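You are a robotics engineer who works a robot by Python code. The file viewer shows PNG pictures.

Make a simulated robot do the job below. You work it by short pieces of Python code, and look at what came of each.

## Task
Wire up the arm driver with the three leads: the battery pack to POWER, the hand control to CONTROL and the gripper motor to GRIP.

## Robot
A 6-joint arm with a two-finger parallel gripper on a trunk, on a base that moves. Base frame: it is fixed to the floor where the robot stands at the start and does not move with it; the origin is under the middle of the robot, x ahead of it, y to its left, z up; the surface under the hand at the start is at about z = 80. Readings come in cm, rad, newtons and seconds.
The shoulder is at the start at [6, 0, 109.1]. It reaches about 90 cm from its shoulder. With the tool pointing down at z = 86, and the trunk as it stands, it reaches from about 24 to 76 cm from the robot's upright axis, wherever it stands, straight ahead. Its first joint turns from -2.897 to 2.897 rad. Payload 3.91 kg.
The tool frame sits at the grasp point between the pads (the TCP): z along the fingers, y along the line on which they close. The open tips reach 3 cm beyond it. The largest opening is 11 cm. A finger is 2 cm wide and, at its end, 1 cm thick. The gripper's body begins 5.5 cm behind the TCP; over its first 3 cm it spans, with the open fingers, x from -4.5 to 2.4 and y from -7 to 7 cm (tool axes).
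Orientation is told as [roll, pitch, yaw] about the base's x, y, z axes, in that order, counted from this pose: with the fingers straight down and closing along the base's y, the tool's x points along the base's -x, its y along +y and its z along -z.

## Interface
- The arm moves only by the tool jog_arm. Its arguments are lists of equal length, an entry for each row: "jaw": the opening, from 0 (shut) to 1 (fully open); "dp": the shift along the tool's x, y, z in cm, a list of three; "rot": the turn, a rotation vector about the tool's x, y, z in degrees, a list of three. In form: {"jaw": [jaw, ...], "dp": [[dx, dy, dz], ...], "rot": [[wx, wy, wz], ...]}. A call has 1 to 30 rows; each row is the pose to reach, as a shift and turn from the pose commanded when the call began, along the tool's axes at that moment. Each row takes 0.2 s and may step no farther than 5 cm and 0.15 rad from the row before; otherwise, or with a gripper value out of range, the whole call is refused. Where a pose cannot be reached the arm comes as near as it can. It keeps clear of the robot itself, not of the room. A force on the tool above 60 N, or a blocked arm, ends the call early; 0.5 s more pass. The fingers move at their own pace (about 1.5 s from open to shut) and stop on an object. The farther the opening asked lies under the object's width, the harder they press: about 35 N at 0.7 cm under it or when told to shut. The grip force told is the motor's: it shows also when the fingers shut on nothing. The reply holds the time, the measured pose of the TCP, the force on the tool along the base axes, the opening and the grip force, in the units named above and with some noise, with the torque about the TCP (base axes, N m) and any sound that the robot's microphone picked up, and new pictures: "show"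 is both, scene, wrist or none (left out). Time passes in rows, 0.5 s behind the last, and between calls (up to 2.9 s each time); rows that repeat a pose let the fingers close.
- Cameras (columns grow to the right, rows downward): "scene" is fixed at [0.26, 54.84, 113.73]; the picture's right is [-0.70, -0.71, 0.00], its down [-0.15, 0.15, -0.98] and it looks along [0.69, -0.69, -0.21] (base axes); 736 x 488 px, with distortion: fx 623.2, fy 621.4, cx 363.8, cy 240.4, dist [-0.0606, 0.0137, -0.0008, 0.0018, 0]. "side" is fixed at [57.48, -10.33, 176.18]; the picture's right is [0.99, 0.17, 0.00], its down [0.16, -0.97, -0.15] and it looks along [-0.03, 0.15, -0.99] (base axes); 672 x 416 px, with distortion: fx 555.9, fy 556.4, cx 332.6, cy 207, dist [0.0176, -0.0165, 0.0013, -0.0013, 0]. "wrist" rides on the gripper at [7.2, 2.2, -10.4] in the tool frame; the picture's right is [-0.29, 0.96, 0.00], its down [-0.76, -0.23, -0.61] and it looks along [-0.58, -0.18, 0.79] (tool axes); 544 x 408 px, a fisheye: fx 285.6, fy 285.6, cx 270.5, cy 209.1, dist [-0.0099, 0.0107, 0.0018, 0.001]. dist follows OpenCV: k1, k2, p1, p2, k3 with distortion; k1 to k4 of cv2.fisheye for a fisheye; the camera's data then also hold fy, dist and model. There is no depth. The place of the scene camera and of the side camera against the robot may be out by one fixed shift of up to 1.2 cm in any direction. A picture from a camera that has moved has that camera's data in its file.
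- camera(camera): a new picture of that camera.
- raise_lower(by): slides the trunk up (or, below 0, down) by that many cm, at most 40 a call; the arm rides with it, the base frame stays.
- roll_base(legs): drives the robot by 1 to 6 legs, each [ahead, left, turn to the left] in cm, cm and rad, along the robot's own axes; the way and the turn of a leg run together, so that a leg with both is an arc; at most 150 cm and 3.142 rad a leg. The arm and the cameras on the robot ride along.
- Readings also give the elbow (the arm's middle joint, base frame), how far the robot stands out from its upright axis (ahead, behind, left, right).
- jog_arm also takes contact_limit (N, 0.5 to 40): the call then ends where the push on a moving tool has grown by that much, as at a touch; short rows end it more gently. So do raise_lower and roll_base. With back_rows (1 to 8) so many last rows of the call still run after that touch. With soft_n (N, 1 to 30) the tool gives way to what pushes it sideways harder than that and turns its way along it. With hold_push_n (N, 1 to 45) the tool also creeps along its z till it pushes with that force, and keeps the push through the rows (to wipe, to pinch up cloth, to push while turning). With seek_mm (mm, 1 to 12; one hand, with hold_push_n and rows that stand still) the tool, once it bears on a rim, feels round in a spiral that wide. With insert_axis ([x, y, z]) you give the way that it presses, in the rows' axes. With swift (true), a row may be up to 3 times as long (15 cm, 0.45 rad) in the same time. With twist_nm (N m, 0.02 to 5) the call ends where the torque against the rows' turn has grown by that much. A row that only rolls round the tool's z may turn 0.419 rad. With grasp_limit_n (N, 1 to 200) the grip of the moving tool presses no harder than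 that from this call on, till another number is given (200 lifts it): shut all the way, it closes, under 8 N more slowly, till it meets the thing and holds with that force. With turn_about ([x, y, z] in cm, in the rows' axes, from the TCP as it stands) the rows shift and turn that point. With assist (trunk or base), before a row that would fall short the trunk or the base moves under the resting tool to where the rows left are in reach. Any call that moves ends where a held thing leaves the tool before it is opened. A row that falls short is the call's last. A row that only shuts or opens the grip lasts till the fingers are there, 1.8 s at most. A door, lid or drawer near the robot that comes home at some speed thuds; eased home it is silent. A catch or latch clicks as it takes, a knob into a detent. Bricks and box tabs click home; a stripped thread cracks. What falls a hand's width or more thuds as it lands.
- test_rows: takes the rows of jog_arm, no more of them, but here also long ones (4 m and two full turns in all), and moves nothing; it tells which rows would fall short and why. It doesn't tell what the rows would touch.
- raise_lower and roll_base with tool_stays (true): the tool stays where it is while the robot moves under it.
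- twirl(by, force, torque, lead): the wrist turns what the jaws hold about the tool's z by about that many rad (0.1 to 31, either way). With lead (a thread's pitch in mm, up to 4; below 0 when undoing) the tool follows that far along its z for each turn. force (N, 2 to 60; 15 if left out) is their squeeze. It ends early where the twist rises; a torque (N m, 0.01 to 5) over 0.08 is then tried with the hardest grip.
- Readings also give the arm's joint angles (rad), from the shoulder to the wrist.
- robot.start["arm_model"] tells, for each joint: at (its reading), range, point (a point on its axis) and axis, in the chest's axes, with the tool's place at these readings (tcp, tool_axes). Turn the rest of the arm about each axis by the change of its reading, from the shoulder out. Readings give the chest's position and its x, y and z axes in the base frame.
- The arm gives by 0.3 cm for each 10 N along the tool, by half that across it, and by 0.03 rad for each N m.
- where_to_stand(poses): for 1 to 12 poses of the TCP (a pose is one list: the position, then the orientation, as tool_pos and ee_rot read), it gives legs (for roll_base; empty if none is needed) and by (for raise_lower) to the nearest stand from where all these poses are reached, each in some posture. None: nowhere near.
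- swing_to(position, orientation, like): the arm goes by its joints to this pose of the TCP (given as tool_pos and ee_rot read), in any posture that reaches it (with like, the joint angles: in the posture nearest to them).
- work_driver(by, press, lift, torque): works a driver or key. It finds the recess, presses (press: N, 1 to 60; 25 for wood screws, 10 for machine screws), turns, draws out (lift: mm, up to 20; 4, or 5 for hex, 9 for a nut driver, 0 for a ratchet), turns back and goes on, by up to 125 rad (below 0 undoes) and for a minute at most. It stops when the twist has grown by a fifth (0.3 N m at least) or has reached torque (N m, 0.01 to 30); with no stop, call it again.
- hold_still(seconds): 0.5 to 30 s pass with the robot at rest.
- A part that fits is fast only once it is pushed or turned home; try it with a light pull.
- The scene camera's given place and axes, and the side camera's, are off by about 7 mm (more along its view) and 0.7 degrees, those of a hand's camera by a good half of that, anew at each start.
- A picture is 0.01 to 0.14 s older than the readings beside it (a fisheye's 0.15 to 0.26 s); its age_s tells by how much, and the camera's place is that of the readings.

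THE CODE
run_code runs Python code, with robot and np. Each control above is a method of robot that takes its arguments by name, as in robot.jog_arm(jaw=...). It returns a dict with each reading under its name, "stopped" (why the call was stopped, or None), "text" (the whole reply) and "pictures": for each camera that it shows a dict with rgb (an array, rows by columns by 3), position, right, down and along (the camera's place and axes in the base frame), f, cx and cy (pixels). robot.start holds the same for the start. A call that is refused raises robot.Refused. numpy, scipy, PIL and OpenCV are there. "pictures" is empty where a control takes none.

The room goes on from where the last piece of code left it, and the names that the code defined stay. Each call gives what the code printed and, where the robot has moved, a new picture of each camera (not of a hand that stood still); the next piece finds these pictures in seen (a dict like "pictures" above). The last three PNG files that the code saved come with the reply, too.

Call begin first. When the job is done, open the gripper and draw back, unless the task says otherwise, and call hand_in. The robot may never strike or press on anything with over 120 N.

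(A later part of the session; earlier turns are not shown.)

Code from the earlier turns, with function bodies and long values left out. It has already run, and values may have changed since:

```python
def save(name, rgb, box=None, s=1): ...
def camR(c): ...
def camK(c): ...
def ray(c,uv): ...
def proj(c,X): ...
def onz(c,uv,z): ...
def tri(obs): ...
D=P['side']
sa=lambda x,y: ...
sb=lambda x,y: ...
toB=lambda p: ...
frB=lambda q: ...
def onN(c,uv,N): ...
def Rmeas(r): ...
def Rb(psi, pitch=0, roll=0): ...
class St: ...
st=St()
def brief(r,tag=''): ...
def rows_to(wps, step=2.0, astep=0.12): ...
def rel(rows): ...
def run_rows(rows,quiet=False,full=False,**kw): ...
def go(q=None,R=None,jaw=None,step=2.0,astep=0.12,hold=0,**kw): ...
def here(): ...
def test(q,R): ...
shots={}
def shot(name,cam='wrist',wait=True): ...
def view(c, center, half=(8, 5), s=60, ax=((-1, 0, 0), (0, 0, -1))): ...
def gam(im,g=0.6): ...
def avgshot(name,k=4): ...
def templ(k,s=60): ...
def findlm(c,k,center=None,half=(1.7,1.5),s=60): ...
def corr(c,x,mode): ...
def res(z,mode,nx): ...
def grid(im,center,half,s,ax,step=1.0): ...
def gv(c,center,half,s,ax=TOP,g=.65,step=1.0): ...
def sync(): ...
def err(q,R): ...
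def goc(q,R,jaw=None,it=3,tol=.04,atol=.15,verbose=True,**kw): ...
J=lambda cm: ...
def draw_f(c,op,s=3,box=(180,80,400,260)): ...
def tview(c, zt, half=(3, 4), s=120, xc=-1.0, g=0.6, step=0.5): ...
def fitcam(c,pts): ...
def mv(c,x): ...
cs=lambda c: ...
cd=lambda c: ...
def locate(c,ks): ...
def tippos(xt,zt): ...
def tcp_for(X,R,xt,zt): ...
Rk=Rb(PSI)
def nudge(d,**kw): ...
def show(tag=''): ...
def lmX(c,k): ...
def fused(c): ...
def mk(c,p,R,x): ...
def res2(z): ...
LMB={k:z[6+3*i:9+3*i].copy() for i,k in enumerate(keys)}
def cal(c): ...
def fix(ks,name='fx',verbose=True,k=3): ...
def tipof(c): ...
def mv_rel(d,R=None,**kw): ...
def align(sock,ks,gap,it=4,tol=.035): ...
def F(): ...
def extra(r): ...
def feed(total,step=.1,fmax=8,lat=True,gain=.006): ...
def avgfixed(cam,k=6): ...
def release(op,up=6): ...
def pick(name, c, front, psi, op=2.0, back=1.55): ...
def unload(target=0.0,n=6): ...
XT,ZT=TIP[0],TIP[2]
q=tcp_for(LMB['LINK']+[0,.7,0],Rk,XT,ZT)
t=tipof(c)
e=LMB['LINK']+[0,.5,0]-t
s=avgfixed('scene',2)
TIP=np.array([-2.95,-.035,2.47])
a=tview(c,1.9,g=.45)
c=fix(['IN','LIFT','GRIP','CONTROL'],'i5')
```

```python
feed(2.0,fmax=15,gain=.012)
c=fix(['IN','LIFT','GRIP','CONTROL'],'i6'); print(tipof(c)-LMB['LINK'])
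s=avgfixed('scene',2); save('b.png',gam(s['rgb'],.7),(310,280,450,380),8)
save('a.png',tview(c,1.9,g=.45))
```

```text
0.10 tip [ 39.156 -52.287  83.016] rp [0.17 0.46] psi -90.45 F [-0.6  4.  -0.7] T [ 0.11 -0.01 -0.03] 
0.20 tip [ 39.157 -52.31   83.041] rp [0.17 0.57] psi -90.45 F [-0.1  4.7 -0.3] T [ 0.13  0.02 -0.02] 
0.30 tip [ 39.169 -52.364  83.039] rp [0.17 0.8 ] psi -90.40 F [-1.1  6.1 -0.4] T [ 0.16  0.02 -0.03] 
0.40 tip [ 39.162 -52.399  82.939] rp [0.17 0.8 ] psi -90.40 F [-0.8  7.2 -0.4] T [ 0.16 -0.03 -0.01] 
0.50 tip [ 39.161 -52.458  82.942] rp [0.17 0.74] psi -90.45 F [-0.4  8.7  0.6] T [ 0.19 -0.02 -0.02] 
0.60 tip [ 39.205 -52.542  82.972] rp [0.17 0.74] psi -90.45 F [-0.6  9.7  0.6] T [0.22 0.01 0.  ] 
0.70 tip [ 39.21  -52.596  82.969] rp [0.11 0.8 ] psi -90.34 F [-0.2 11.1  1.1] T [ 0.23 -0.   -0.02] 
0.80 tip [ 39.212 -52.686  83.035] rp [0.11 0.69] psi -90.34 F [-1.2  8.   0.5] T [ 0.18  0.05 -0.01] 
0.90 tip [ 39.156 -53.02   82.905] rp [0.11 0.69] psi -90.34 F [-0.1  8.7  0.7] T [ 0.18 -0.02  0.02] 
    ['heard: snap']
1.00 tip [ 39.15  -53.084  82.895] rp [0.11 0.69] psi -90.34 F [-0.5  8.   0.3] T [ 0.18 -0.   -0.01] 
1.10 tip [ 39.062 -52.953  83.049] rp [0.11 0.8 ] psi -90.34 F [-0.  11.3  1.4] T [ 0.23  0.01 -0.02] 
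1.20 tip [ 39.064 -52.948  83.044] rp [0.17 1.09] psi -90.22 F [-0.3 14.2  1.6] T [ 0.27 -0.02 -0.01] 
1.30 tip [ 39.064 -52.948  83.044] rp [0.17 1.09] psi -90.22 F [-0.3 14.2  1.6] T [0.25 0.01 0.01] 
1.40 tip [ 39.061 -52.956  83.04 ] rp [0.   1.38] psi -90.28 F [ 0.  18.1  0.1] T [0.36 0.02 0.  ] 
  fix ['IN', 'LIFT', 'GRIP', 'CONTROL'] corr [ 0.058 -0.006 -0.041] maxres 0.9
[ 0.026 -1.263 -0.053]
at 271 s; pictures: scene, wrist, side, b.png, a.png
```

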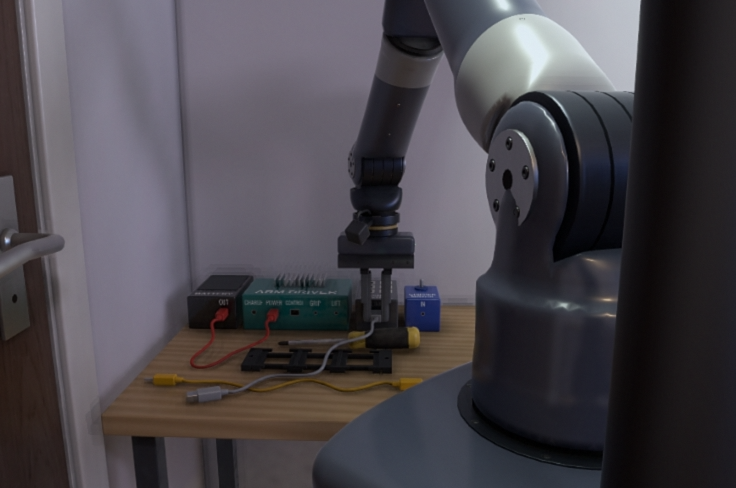

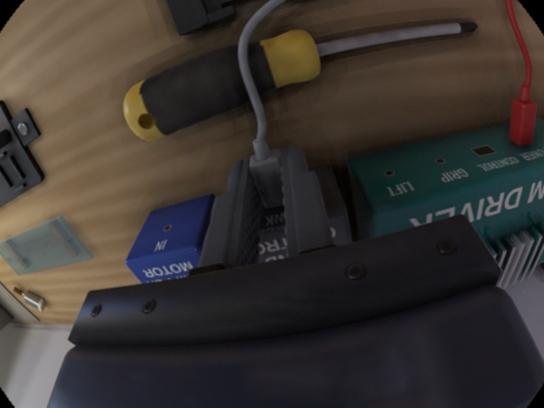

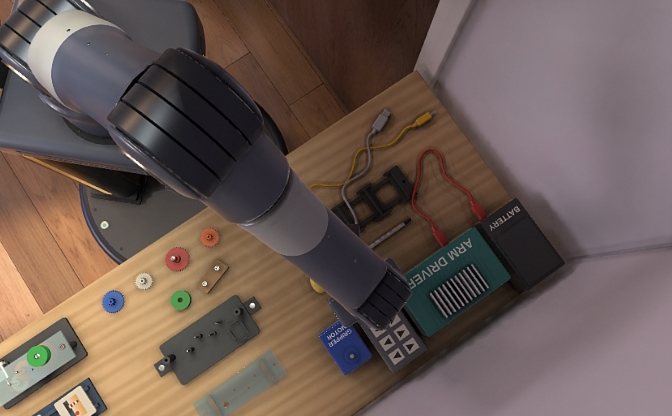

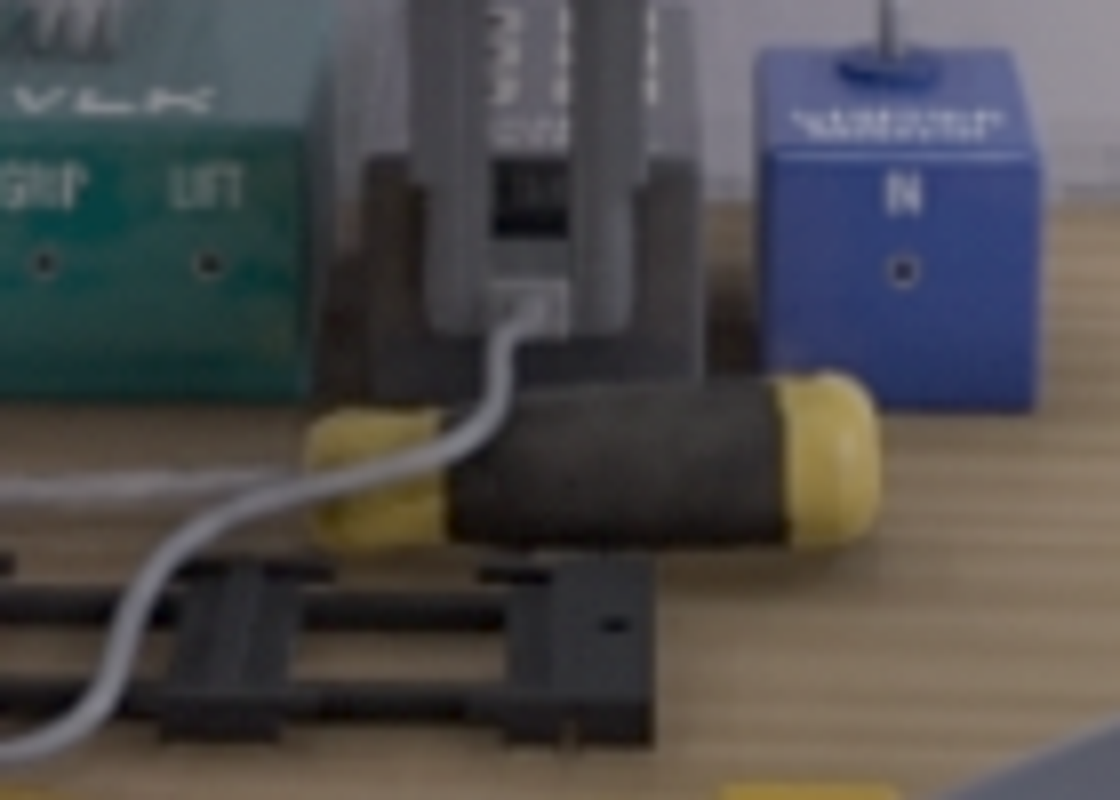

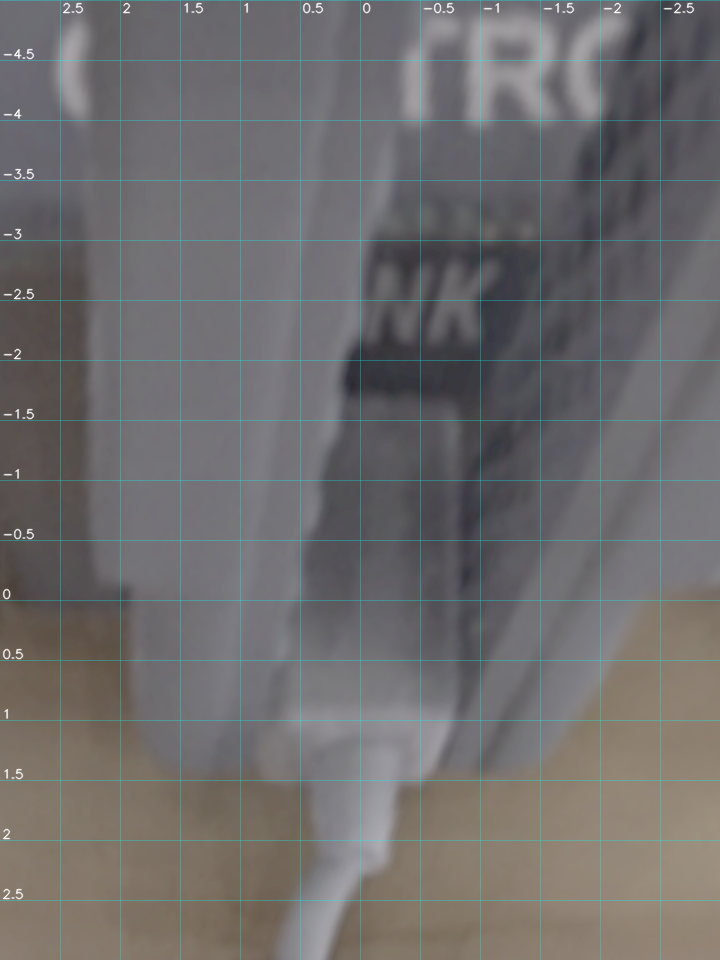

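```python
unload(-2.0); unload(0)
release(2.4)
sync()
run_rows(rows_to([(frB([46,-42,92]),Rb(-60),J(2.4)),(frB([55,-30,90]),Rb(15),J(2.4)),(frB([57.6,-28,86]),Rb(22),J(2.4))],step=1.5))
c=cal(avgshot('g5',2)); d=avgfixed('side',2)
save('a.png',gv(c,[57.5,-28.5,81.2],(6,4.5),100))
save('b.png',np.vstack([gv(cd(d),[41,-45,81.6],(14,7),45),gv(cd(D),[41,-45,81.6],(14,7),45)]))
```

```text
unl tip [ 39.068 -52.96   83.05 ] rp [0.17 0.97] psi -90.28 F [ 0.4 11.5 -1.3] T [ 0.28 -0.01  0.03] 
unl tip [ 39.063 -52.959  83.054] rp [0.23 0.52] psi -90.28 F [-0.2  5.1 -0.2] T [ 0.11 -0.01  0.  ] 
unl tip [ 39.059 -52.955  83.055] rp [0.29 0.29] psi -90.40 F [-0.5 -0.9 -4. ] T [ 0.07 -0.01  0.03] 
unl tip [ 39.061 -52.952  83.051] rp [0.17 0.17] psi -90.40 F [-1.9 -1.7 -2.1] T [0.02 0.06 0.  ] 
unl tip [ 39.052 -52.953  83.059] rp [ 0.23 -0.17] psi -90.34 F [ 0.  -2.7  0.7] T [-0.08  0.03 -0.02] 
unl tip [ 39.046 -52.948  83.063] rp [ 0.17 -0.06] psi -90.40 F [ 1.8 -1.4 -1. ] T [-0.01 -0.07  0.03] 
unl tip [ 39.059 -52.945  83.051] rp [0.23 0.17] psi -90.34 F [-0.   1.5 -0.4] T [0.01 0.01 0.01] 
unl tip [ 39.054 -52.945  83.051] rp [0.11 0.17] psi -90.34 F [-1.2 -0.8 -1.2] T [-0.    0.01 -0.03] 
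 B [ 39.158 -49.98   85.42 ] rpy [  0.11   0.17 -90.34] F [0.411 0.575 0.3  ] T [0.007 0.007 0.01 ] op 2.4 gf 0.0 stop None []
 B [ 39.193 -49.349  91.61 ] rpy [  0.11   0.17 -90.34] F [-0.647  0.48   0.3  ] T [0.021 0.008 0.   ] op 2.4 gf 0.0 stop None []
 B [ 57.503 -28.09   85.95 ] rpy [ 0.06 -0.11 22.13] F [ 0.076 -0.21  -0.2  ] T [-0.049 -0.022  0.01 ] op 2.4 gf 0.0 stop None []
at 286 s; pictures: scene, wrist, side, a.png, b.png
```

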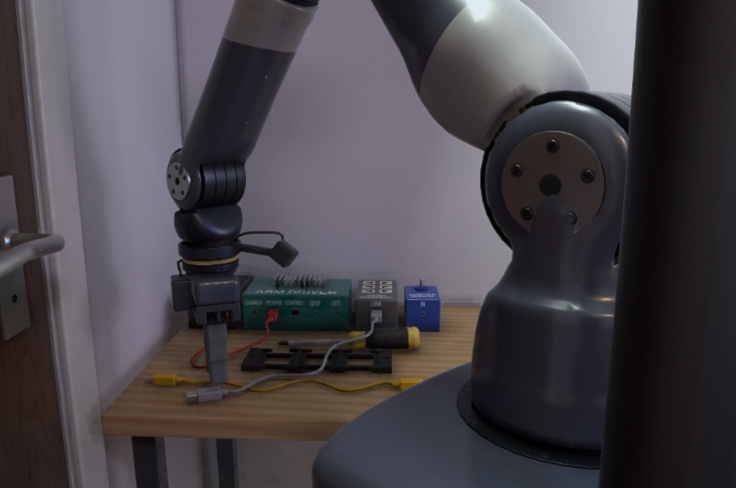

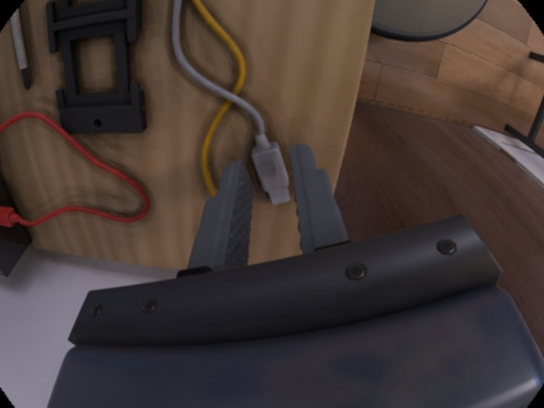

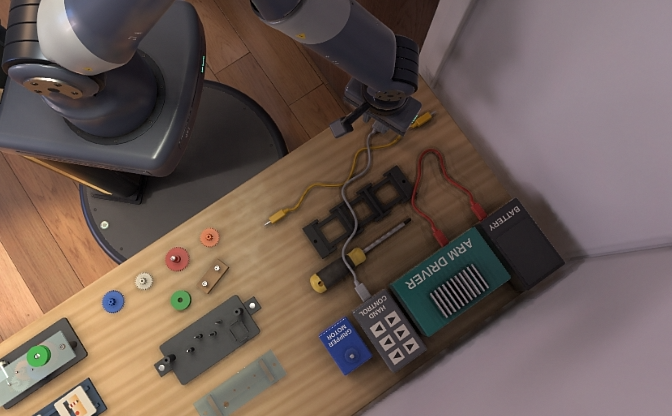

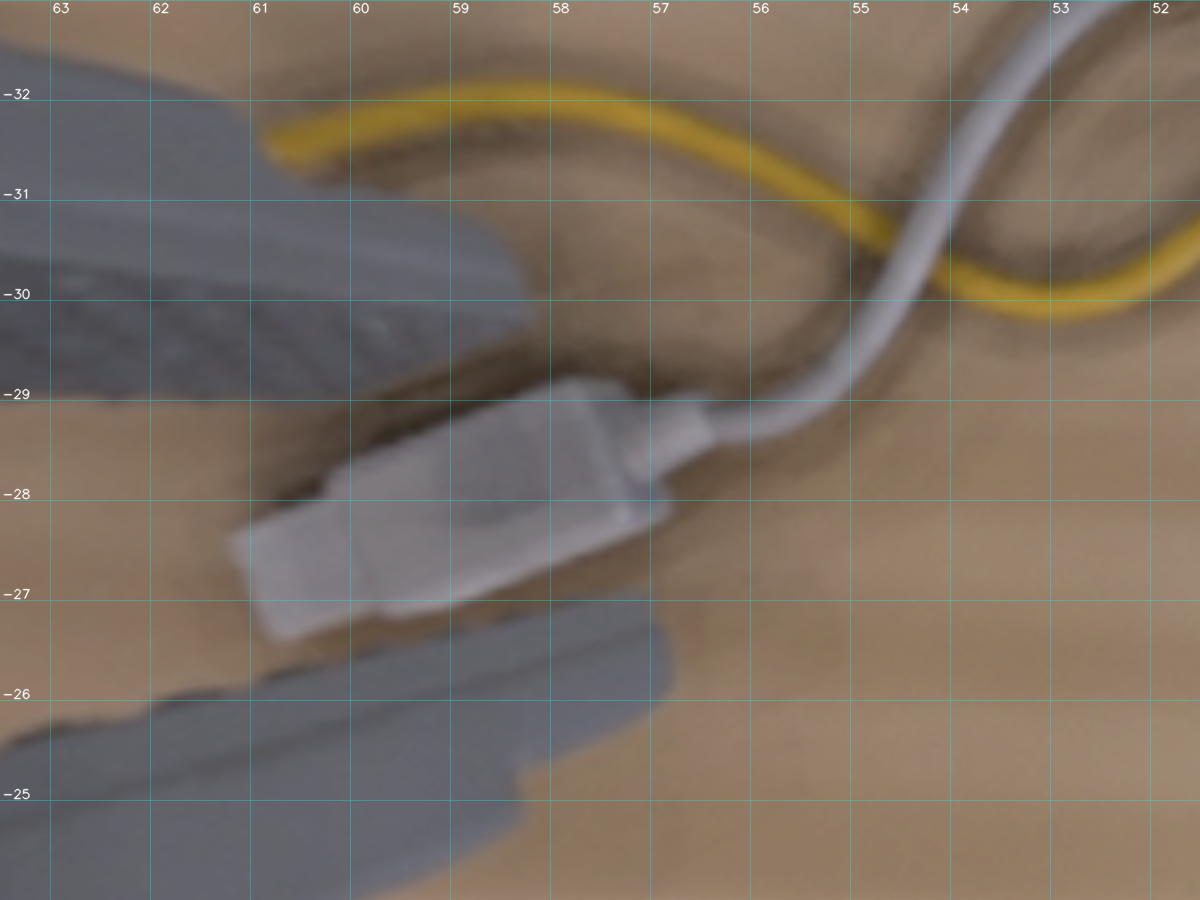

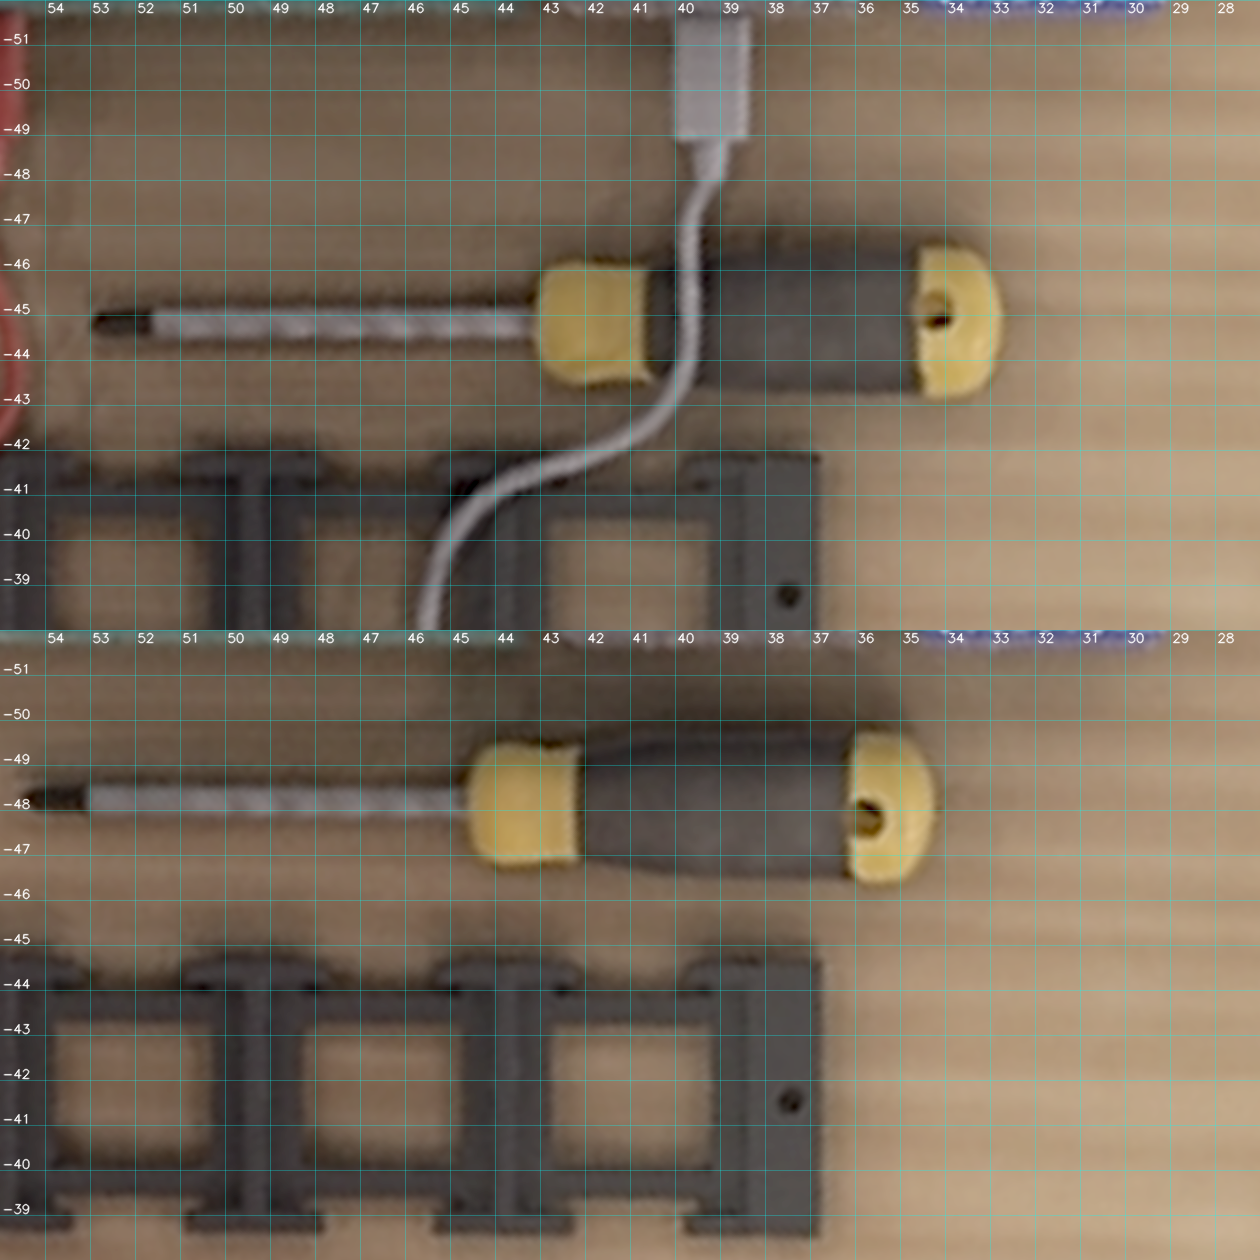

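```python
if pick('gryL',c,[59.95,-27.6],21.8,2.4,back=1.6):
    c0=cal(shot('g6'))
    mv_rel([-.5,-.5,4],step=.7)
    c=cal(shot('g7')); brief(st.r); print('fused grasp z',c0['tp'][2])
    save('a.png',np.hstack([tview(c,1.92),tview(cal(shots['g3']),1.92)]))
    s=avgfixed('scene',3); save('b.png',gam(s['rgb'],.7),(160,330,280,420),9)
```

```text
B [ 58.455 -27.962  83.61 ] rpy [ 0.06 -0.11 22.13] F [-0.072  0.069 -0.6  ] T [-0.015  0.042 -0.03 ] op 2.4 gf 0.1 stop None []
!! off by [-0.013  0.265  0.51 ]
touch z 83.06 [-0.053 -0.779 -0.6  ]
 B [ 58.515 -28.074  83.04 ] rpy [ 0.06 -0.11 22.13] F [-0.141 -0.003  0.7  ] T [ 0.008 -0.021  0.   ] op 1.49 gf 35.1 stop None []
 B [ 58.052 -28.587  87.08 ] rpy [ 0.06 -0.11 22.13] F [ 0.079 -0.352 -0.3  ] T [-0.021 -0.022 -0.01 ] op 1.49 gf 35.3 stop None []
fused grasp z 83.02293522262988
at 294 s; pictures: scene, wrist, side, a.png, b.png
```

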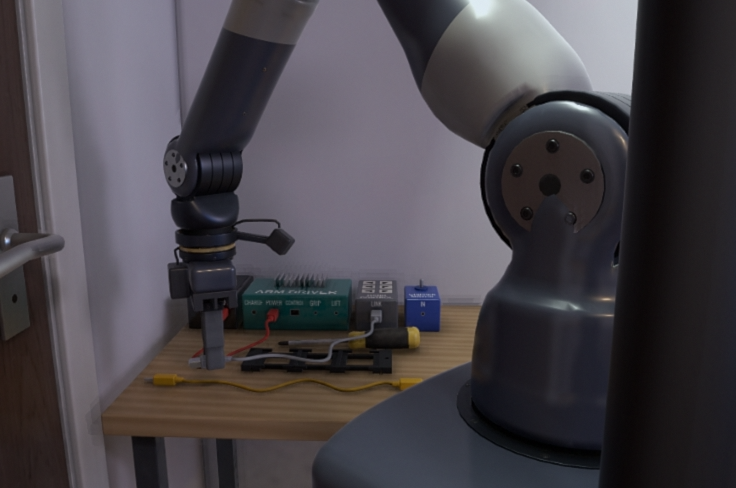

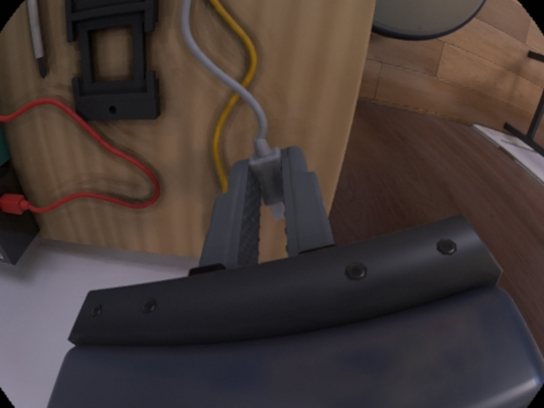

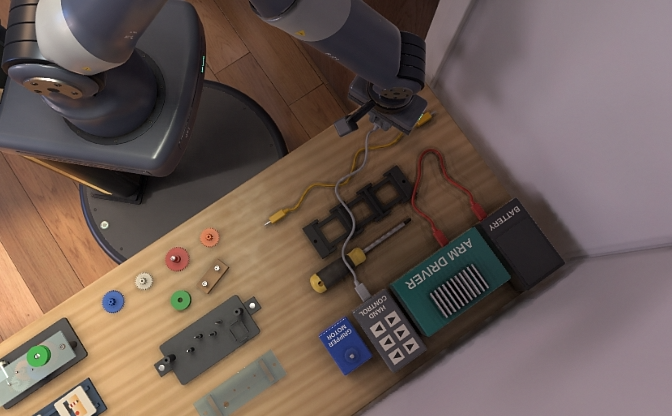

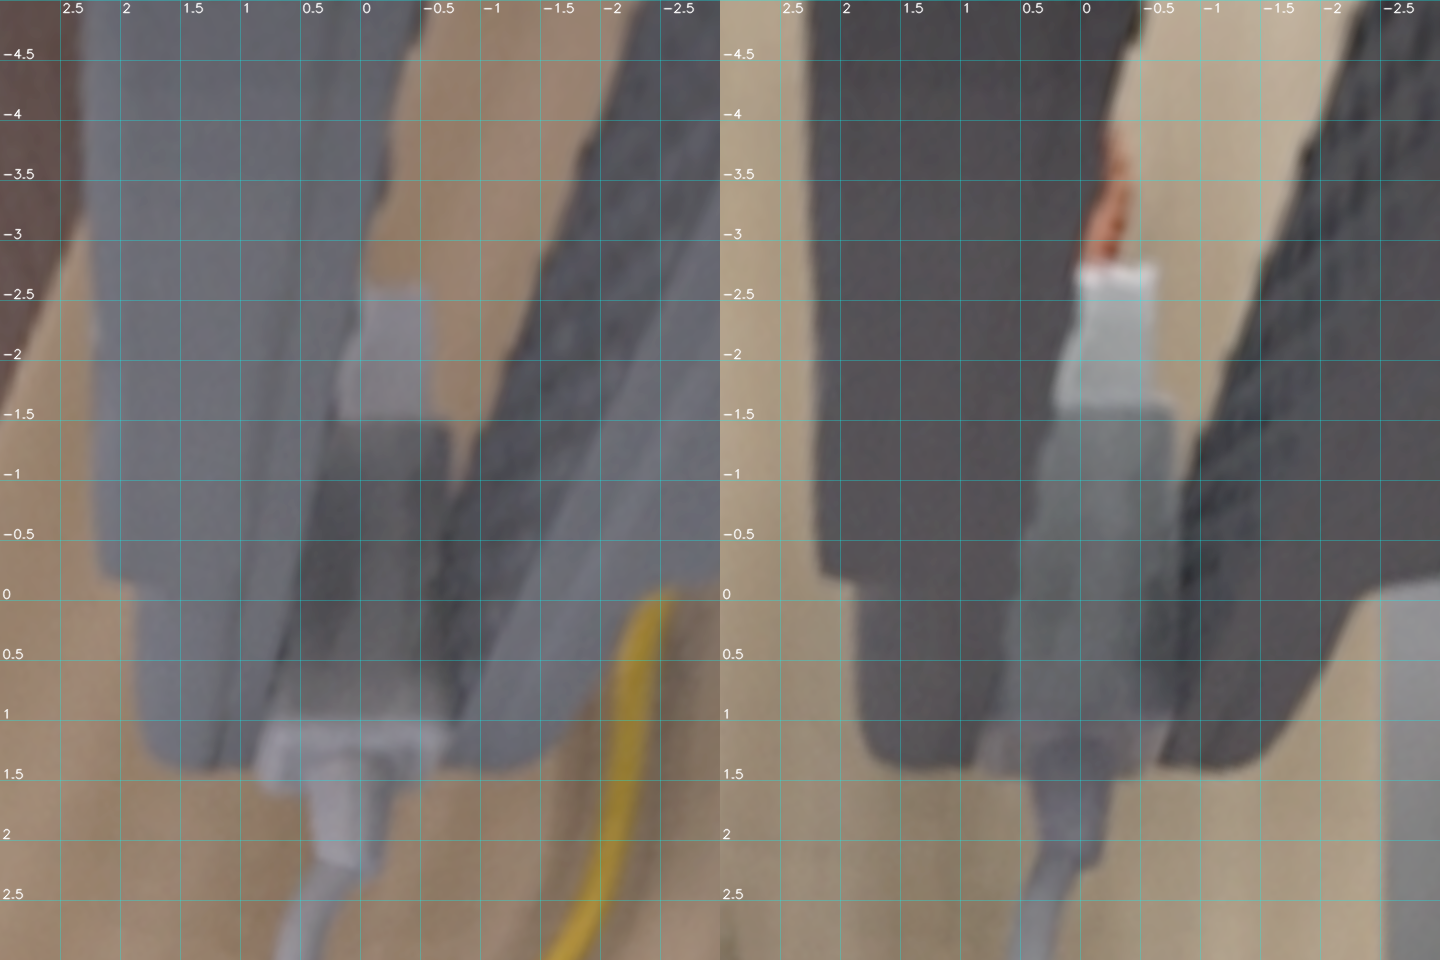

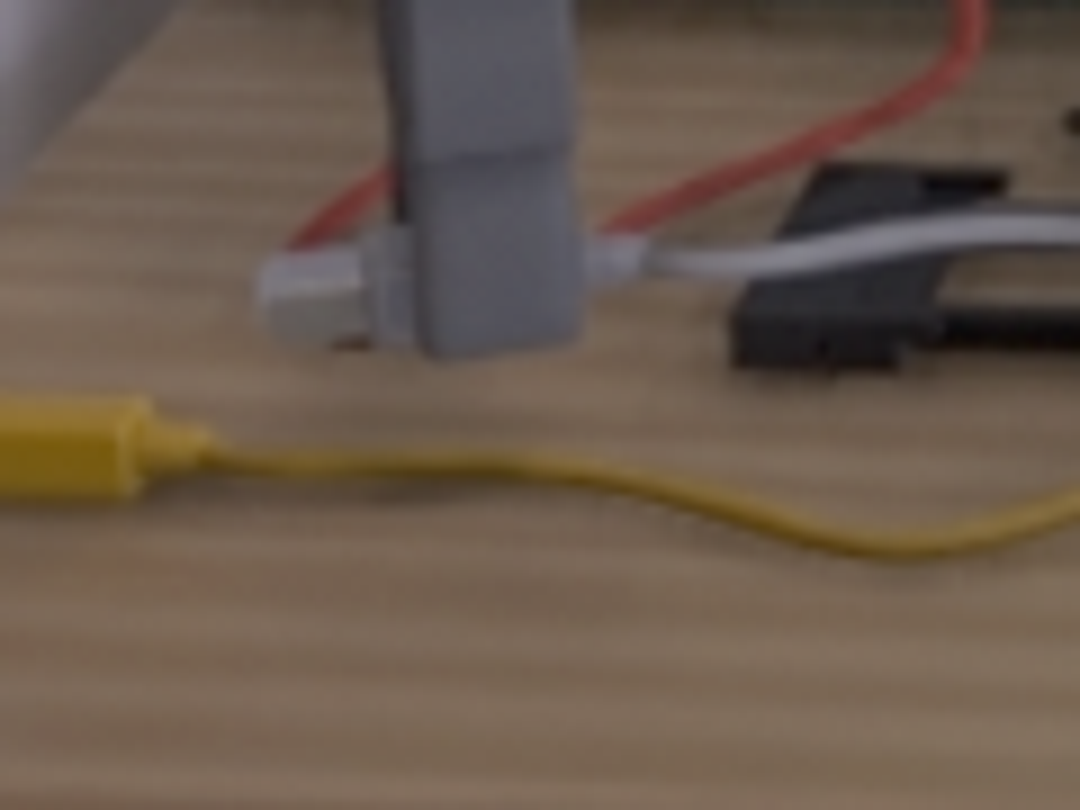

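```python
TIP=np.array([-2.81,-.02,2.44]); XT,ZT=TIP[0],TIP[2]
sync()
q=tcp_for(LMB['CONTROL']+[0,.7,0],Rk,XT,ZT); print(q)
run_rows(rows_to([(frB([57.5,-36,88]),Rb(-20),0),(frB([54,-43,88]),Rb(-65),0),(frB(q+[0,0,2.2]),Rk,0)],step=.8,astep=.07))
c=fix(['LIFT','GRIP','CHARGE','IN']); t=tipof(c); e=LMB['CONTROL']+[0,.5,0]-t; print(e)
mv_rel([e[0],e[1],0]); mv_rel([0,0,e[2]],step=.3,contact_limit=3); show()
c=align('CONTROL',['LIFT','GRIP','CHARGE','IN'],.3,it=3,tol=.05)
s=avgfixed('scene',2); save('b.png',gam(s['rgb'],.7),(130,250,490,430),4)
save('a.png',tview(c,1.9,g=.45))
```

```text
[ 51.664 -48.226  85.436]
 B [ 51.59  -48.347  87.69 ] rpy [ -0.23   0.11 -90.51] F [ 0.556  0.437 -0.4  ] T [-0.014 -0.     0.   ] op 1.49 gf 34.3 stop None []
  fix ['LIFT', 'CHARGE'] corr [-0.029  0.028 -0.007] maxres 0.8
[ 0.146 -0.133 -2.236]
 tip [ 51.576 -51.224  82.979] rp [-0.29  0.23] psi -90.51 F [-0.1 -0.9 -1.3] T [-0.04 -0.01  0.02] 
  fix ['LIFT', 'CHARGE'] corr [-0.043 -0.078  0.005] maxres 1.7
tip [ 51.553 -51.258  82.999] to go [ 0.096 -0.178 -0.004]
  fix ['LIFT', 'CHARGE'] corr [-0.046 -0.017 -0.055] maxres 1.1
tip [ 51.62  -51.443  82.945] to go [0.029 0.007 0.051]
  fix ['LIFT', 'CHARGE'] corr [ 0.019 -0.035 -0.024] maxres 0.8
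tip [ 51.582 -51.397  83.065] to go [ 0.067 -0.039 -0.069]
at 307 s; pictures: scene, wrist, side, b.png, a.png
```

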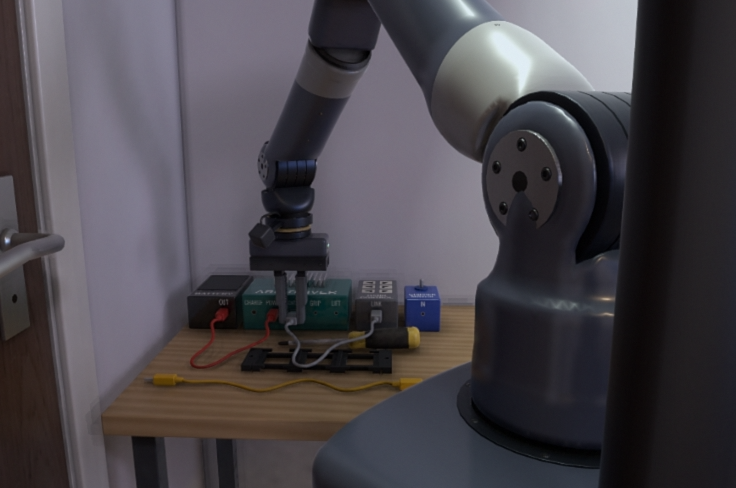

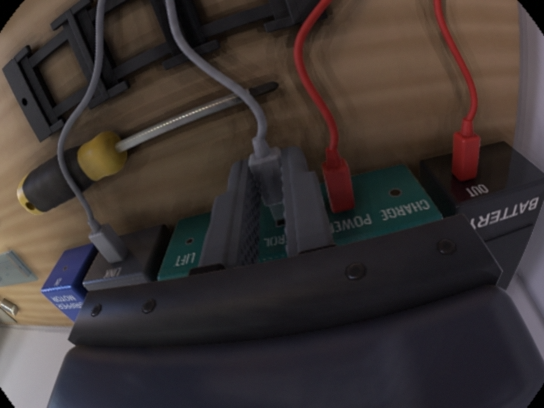

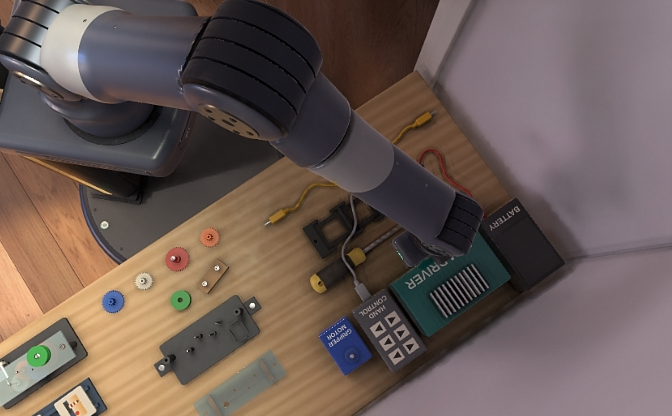

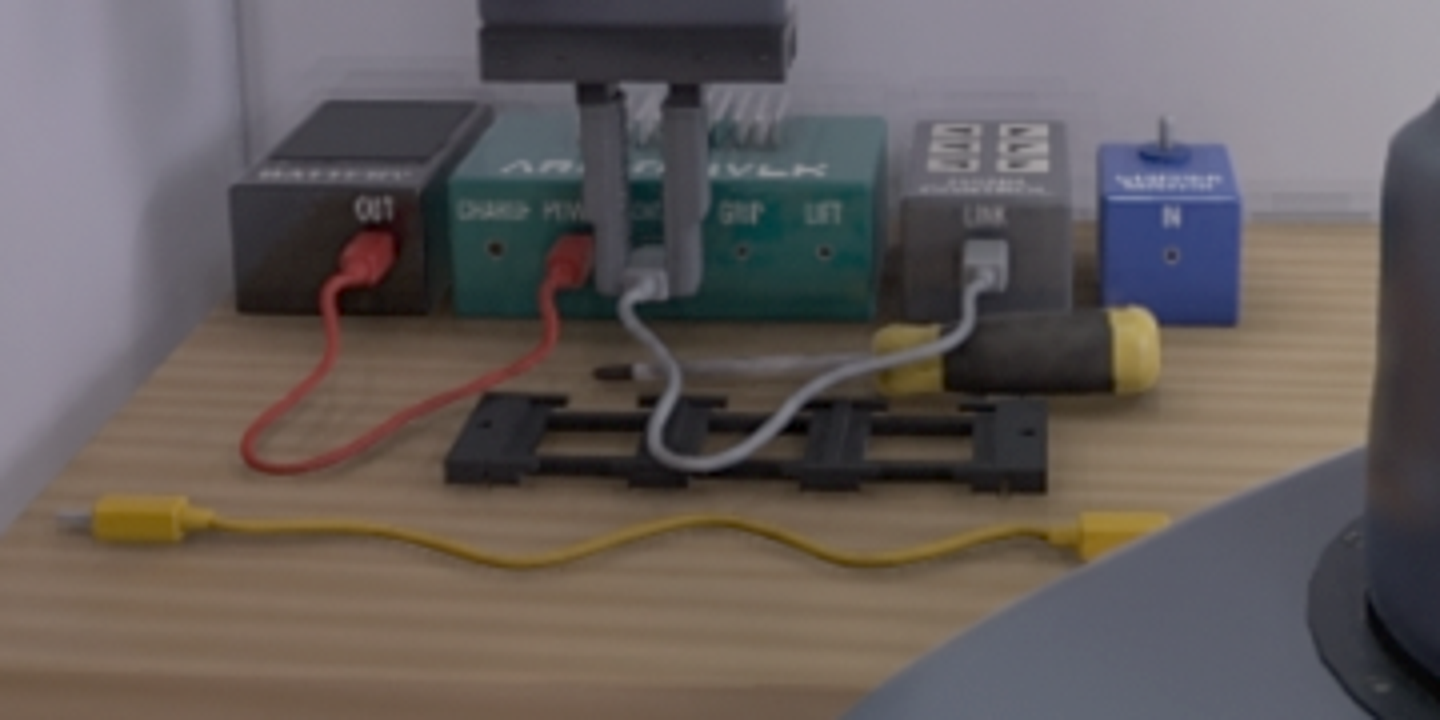

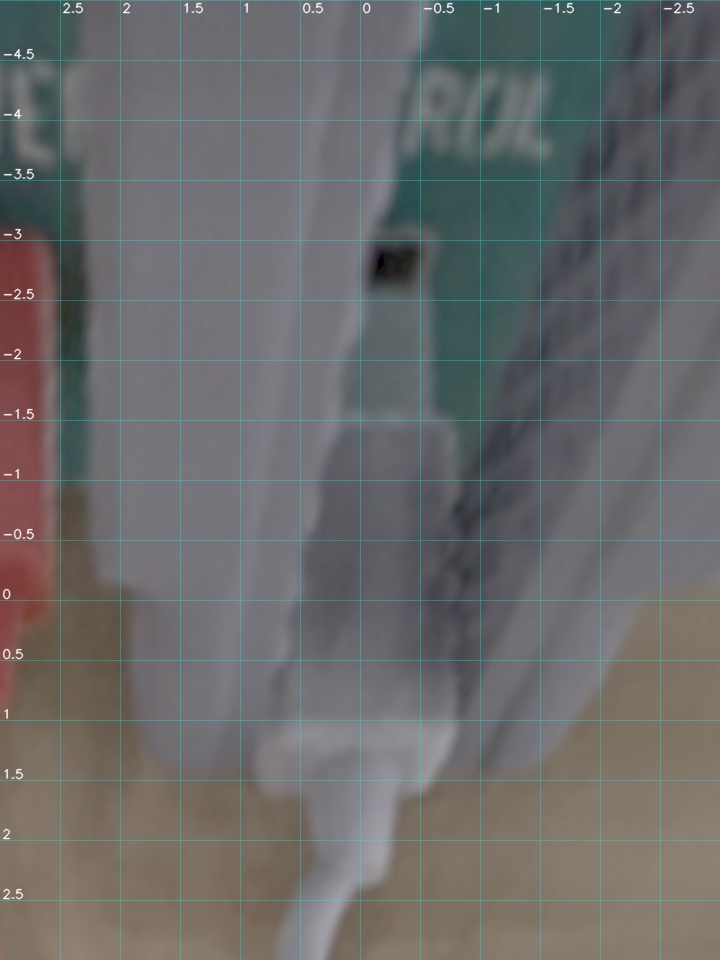

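```python
mv_rel([.06,0,-.05])
feed(1.0,fmax=7,gain=.012)
t=tippos(XT,ZT); print('depth',LMB['CONTROL'][1]-t[1])
if LMB['CONTROL'][1]-t[1]>.3: feed(2.0,fmax=15,gain=.012)
c=fix(['LIFT','GRIP','CHARGE','IN'],'i7'); print(tipof(c)-LMB['CONTROL'])
save('a.png',tview(c,1.9,g=.45))
```

```text
0.10 tip [ 51.746 -51.529  82.984] rp [-0.29  0.11] psi -90.51 F [-0.1 -0.1 -0.4] T [-0.04  0.02 -0.01] 
0.20 tip [ 51.614 -51.638  83.094] rp [-0.29  0.11] psi -90.51 F [-0.2 -0.2 -0.2] T [ 0.   -0.04  0.02] 
0.30 tip [ 51.762 -51.614  83.014] rp [-0.29  0.11] psi -90.51 F [-0.1 -0.2  0.1] T [-0.    0.01  0.01] 
0.40 tip [ 51.745 -51.814  83.019] rp [-0.29  0.23] psi -90.51 F [-0.   0.6 -0.2] T [0.04 0.03 0.02] 
0.50 tip [ 51.815 -51.761  83.044] rp [-0.29  0.11] psi -90.51 F [-0.1  0.4  0.8] T [ 0.   -0.03  0.04] 
0.60 tip [ 51.825 -51.815  83.042] rp [-0.34  0.17] psi -90.57 F [-0.4  0.8 -0.2] T [ 0.01 -0.01 -0.05] 
0.70 tip [ 51.679 -51.898  83.086] rp [-0.29  0.29] psi -90.45 F [ 0.3  2.2 -0.4] T [ 0.07 -0.05  0.02] 
0.80 tip [ 51.711 -52.071  83.103] rp [-0.34  0.34] psi -90.57 F [ 0.4  3.1 -0.8] T [ 0.11 -0.02  0.03] 
0.90 tip [ 51.724 -52.236  83.046] rp [-0.34  0.29] psi -90.51 F [-0.8  2.8 -0.7] T [ 0.06 -0.03  0.02] 
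1.00 tip [ 51.717 -52.288  83.04 ] rp [-0.29  0.4 ] psi -90.45 F [ 0.5  3.5 -0.9] T [0.11 0.   0.02] 
depth 0.5522810334471302
0.10 tip [ 51.715 -52.366  83.119] rp [-0.29  0.23] psi -90.51 F [0.7 4.6 1.6] T [ 0.06 -0.01  0.02] 
0.20 tip [ 51.627 -52.434  83.075] rp [-0.46  0.52] psi -90.63 F [-1.3  5.8  0.2] T [ 0.13  0.04 -0.02] 
0.30 tip [ 51.627 -52.448  83.085] rp [-0.46  0.52] psi -90.63 F [-1.9  7.2  0.3] T [ 0.18  0.06 -0.05] 
0.40 tip [ 51.74  -52.454  83.029] rp [-0.46  0.63] psi -90.63 F [-0.9  8.3  0.2] T [ 0.18 -0.01  0.01] 
0.50 tip [ 51.743 -52.466  83.027] rp [-0.4   0.69] psi -90.63 F [-1.1  8.9  0.9] T [ 0.16 -0.01 -0.01] 
0.60 tip [ 51.778 -52.531  83.181] rp [-0.34  0.8 ] psi -90.57 F [ 1.  10.6  1.2] T [ 0.22 -0.    0.02] 
0.70 tip [ 51.672 -52.841  82.942] rp [-0.34  0.57] psi -90.57 F [0.7 7.8 0.6] T [ 0.18 -0.02  0.01] 
    ['heard: snap']
0.80 tip [ 51.748 -52.9    83.099] rp [-0.34  0.63] psi -90.63 F [-0.8  7.8  0.7] T [ 0.16  0.   -0.03] 
0.90 tip [ 51.738 -52.936  83.099] rp [-0.23  0.63] psi -90.51 F [0.6 8.6 0.4] T [ 0.2  -0.02  0.03] 
1.00 tip [ 51.746 -52.942  83.101] rp [-0.4  0.8] psi -90.51 F [-0.  11.8  0.8] T [ 0.25  0.03 -0.03] 
1.10 tip [ 51.741 -52.947  83.108] rp [-0.4   0.86] psi -90.45 F [ 1.3 13.8  1. ] T [ 0.28 -0.01 -0.01] 
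1.20 tip [ 51.626 -52.982  83.137] rp [-0.34  1.09] psi -90.28 F [ 1.7 15.4  1.2] T [ 0.31 -0.04  0.04] 
  fix ['LIFT', 'CHARGE'] corr [-0.008  0.023 -0.026] maxres 0.5
[-0.005 -1.217  0.029]
at 324 s; pictures: scene, wrist, side, a.png
```

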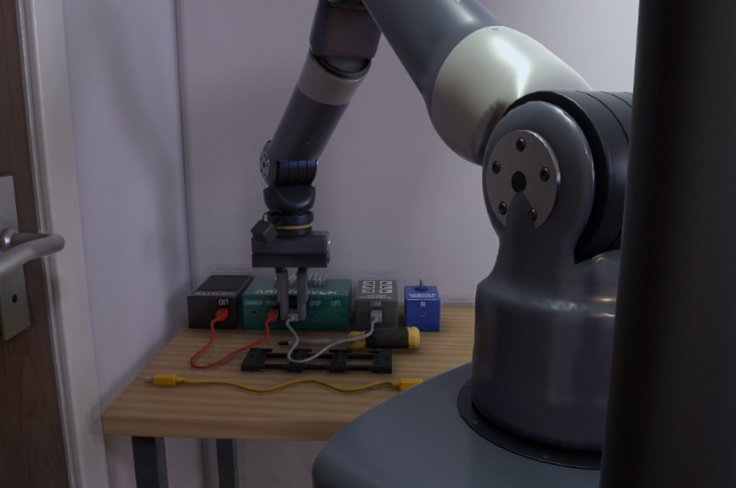

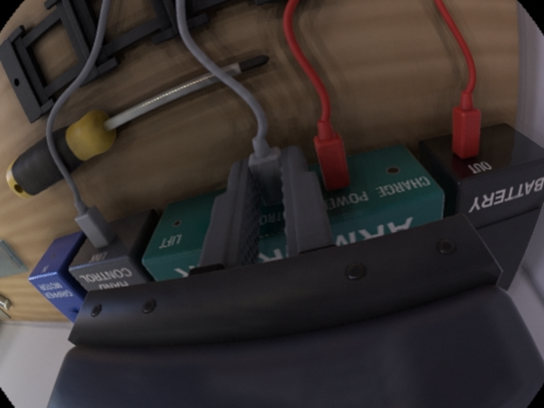

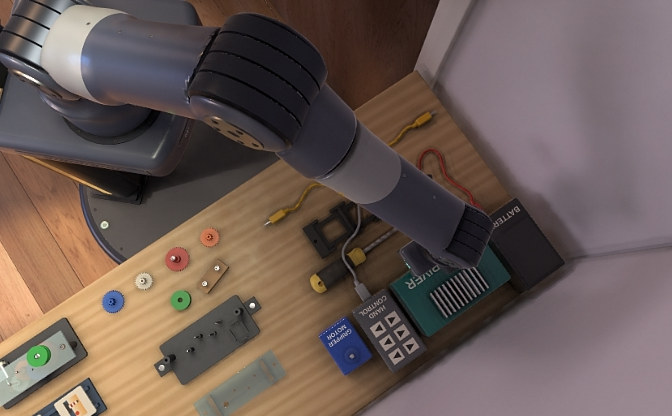

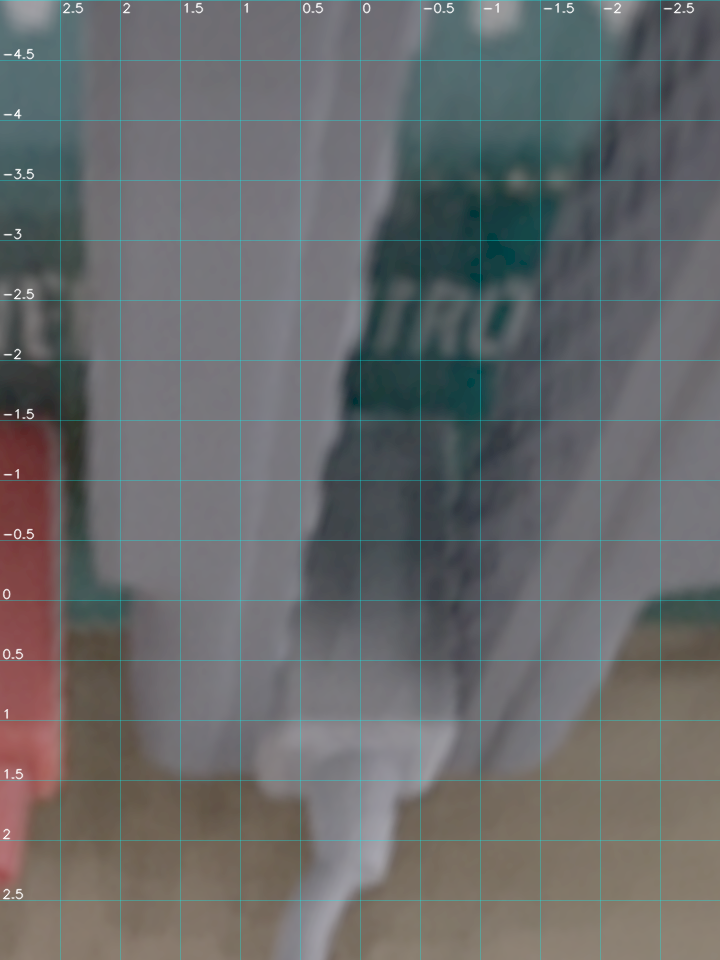

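```python
unload(-2.0); unload(0)
release(2.15)
sync()
run_rows(rows_to([(frB([46,-46,92]),Rb(-120),J(4.0)),(frB([36,-44.8,90]),Rb(-180.4),J(4.0))],step=1.5))
c=cal(avgshot('sd5',3))
save('a.png',np.vstack([gv(c,[38,-45,81.65],(8,4.5),80),gv(cal(shots['r1']),[39.5,-48.2,81.65],(8,4.5),80)]))
```

```text
unl tip [ 51.622 -52.988  83.149] rp [-0.23  0.63] psi -90.45 F [1.9 9.5 0.3] T [ 0.21 -0.05  0.03] 
unl tip [ 51.611 -52.974  83.148] rp [-0.17  0.46] psi -90.57 F [ 2.   2.6 -2.8] T [ 0.11 -0.05  0.08] 
unl tip [ 51.617 -52.979  83.15 ] rp [-0.29  0.  ] psi -90.63 F [-0.5 -2.8 -2. ] T [-0.09  0.01  0.  ] 
unl tip [ 51.617 -52.979  83.15 ] rp [-0.29  0.  ] psi -90.63 F [-0.7 -3.3 -1.9] T [-0.04  0.03  0.  ] 
unl tip [ 51.624 -52.977  83.146] rp [-0.29 -0.11] psi -90.63 F [-1.5 -2.7  0.6] T [-0.07  0.04 -0.06] 
unl tip [ 51.617 -52.975  83.144] rp [-0.29  0.11] psi -90.63 F [-2.1 -0.6 -0.2] T [-0.03  0.03  0.  ] 
unl tip [ 51.618 -52.97   83.147] rp [-0.23  0.06] psi -90.51 F [ 0.4 -1.1  1.7] T [-0.07 -0.02 -0.01] 
 B [ 51.548 -50.201  85.37 ] rpy [ -0.23   0.17 -90.51] F [0.345 0.361 0.2  ] T [-0.021 -0.008  0.   ] op 2.18 gf 0.0 stop None []
 B [ 51.709 -49.497  91.45 ] rpy [ -0.23   0.06 -90.51] F [-0.082  0.493  0.1  ] T [ 0.    -0.014  0.03 ] op 2.18 gf 0.1 stop None []
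 B [ 36.031 -44.944  90.   ] rpy [  -0.06    0.06 -180.81] F [0.697 0.44  0.2  ] T [-0.007 -0.021 -0.01 ] op 3.97 gf 0.1 stop None []
at 337 s; pictures: scene, wrist, side, a.png
```

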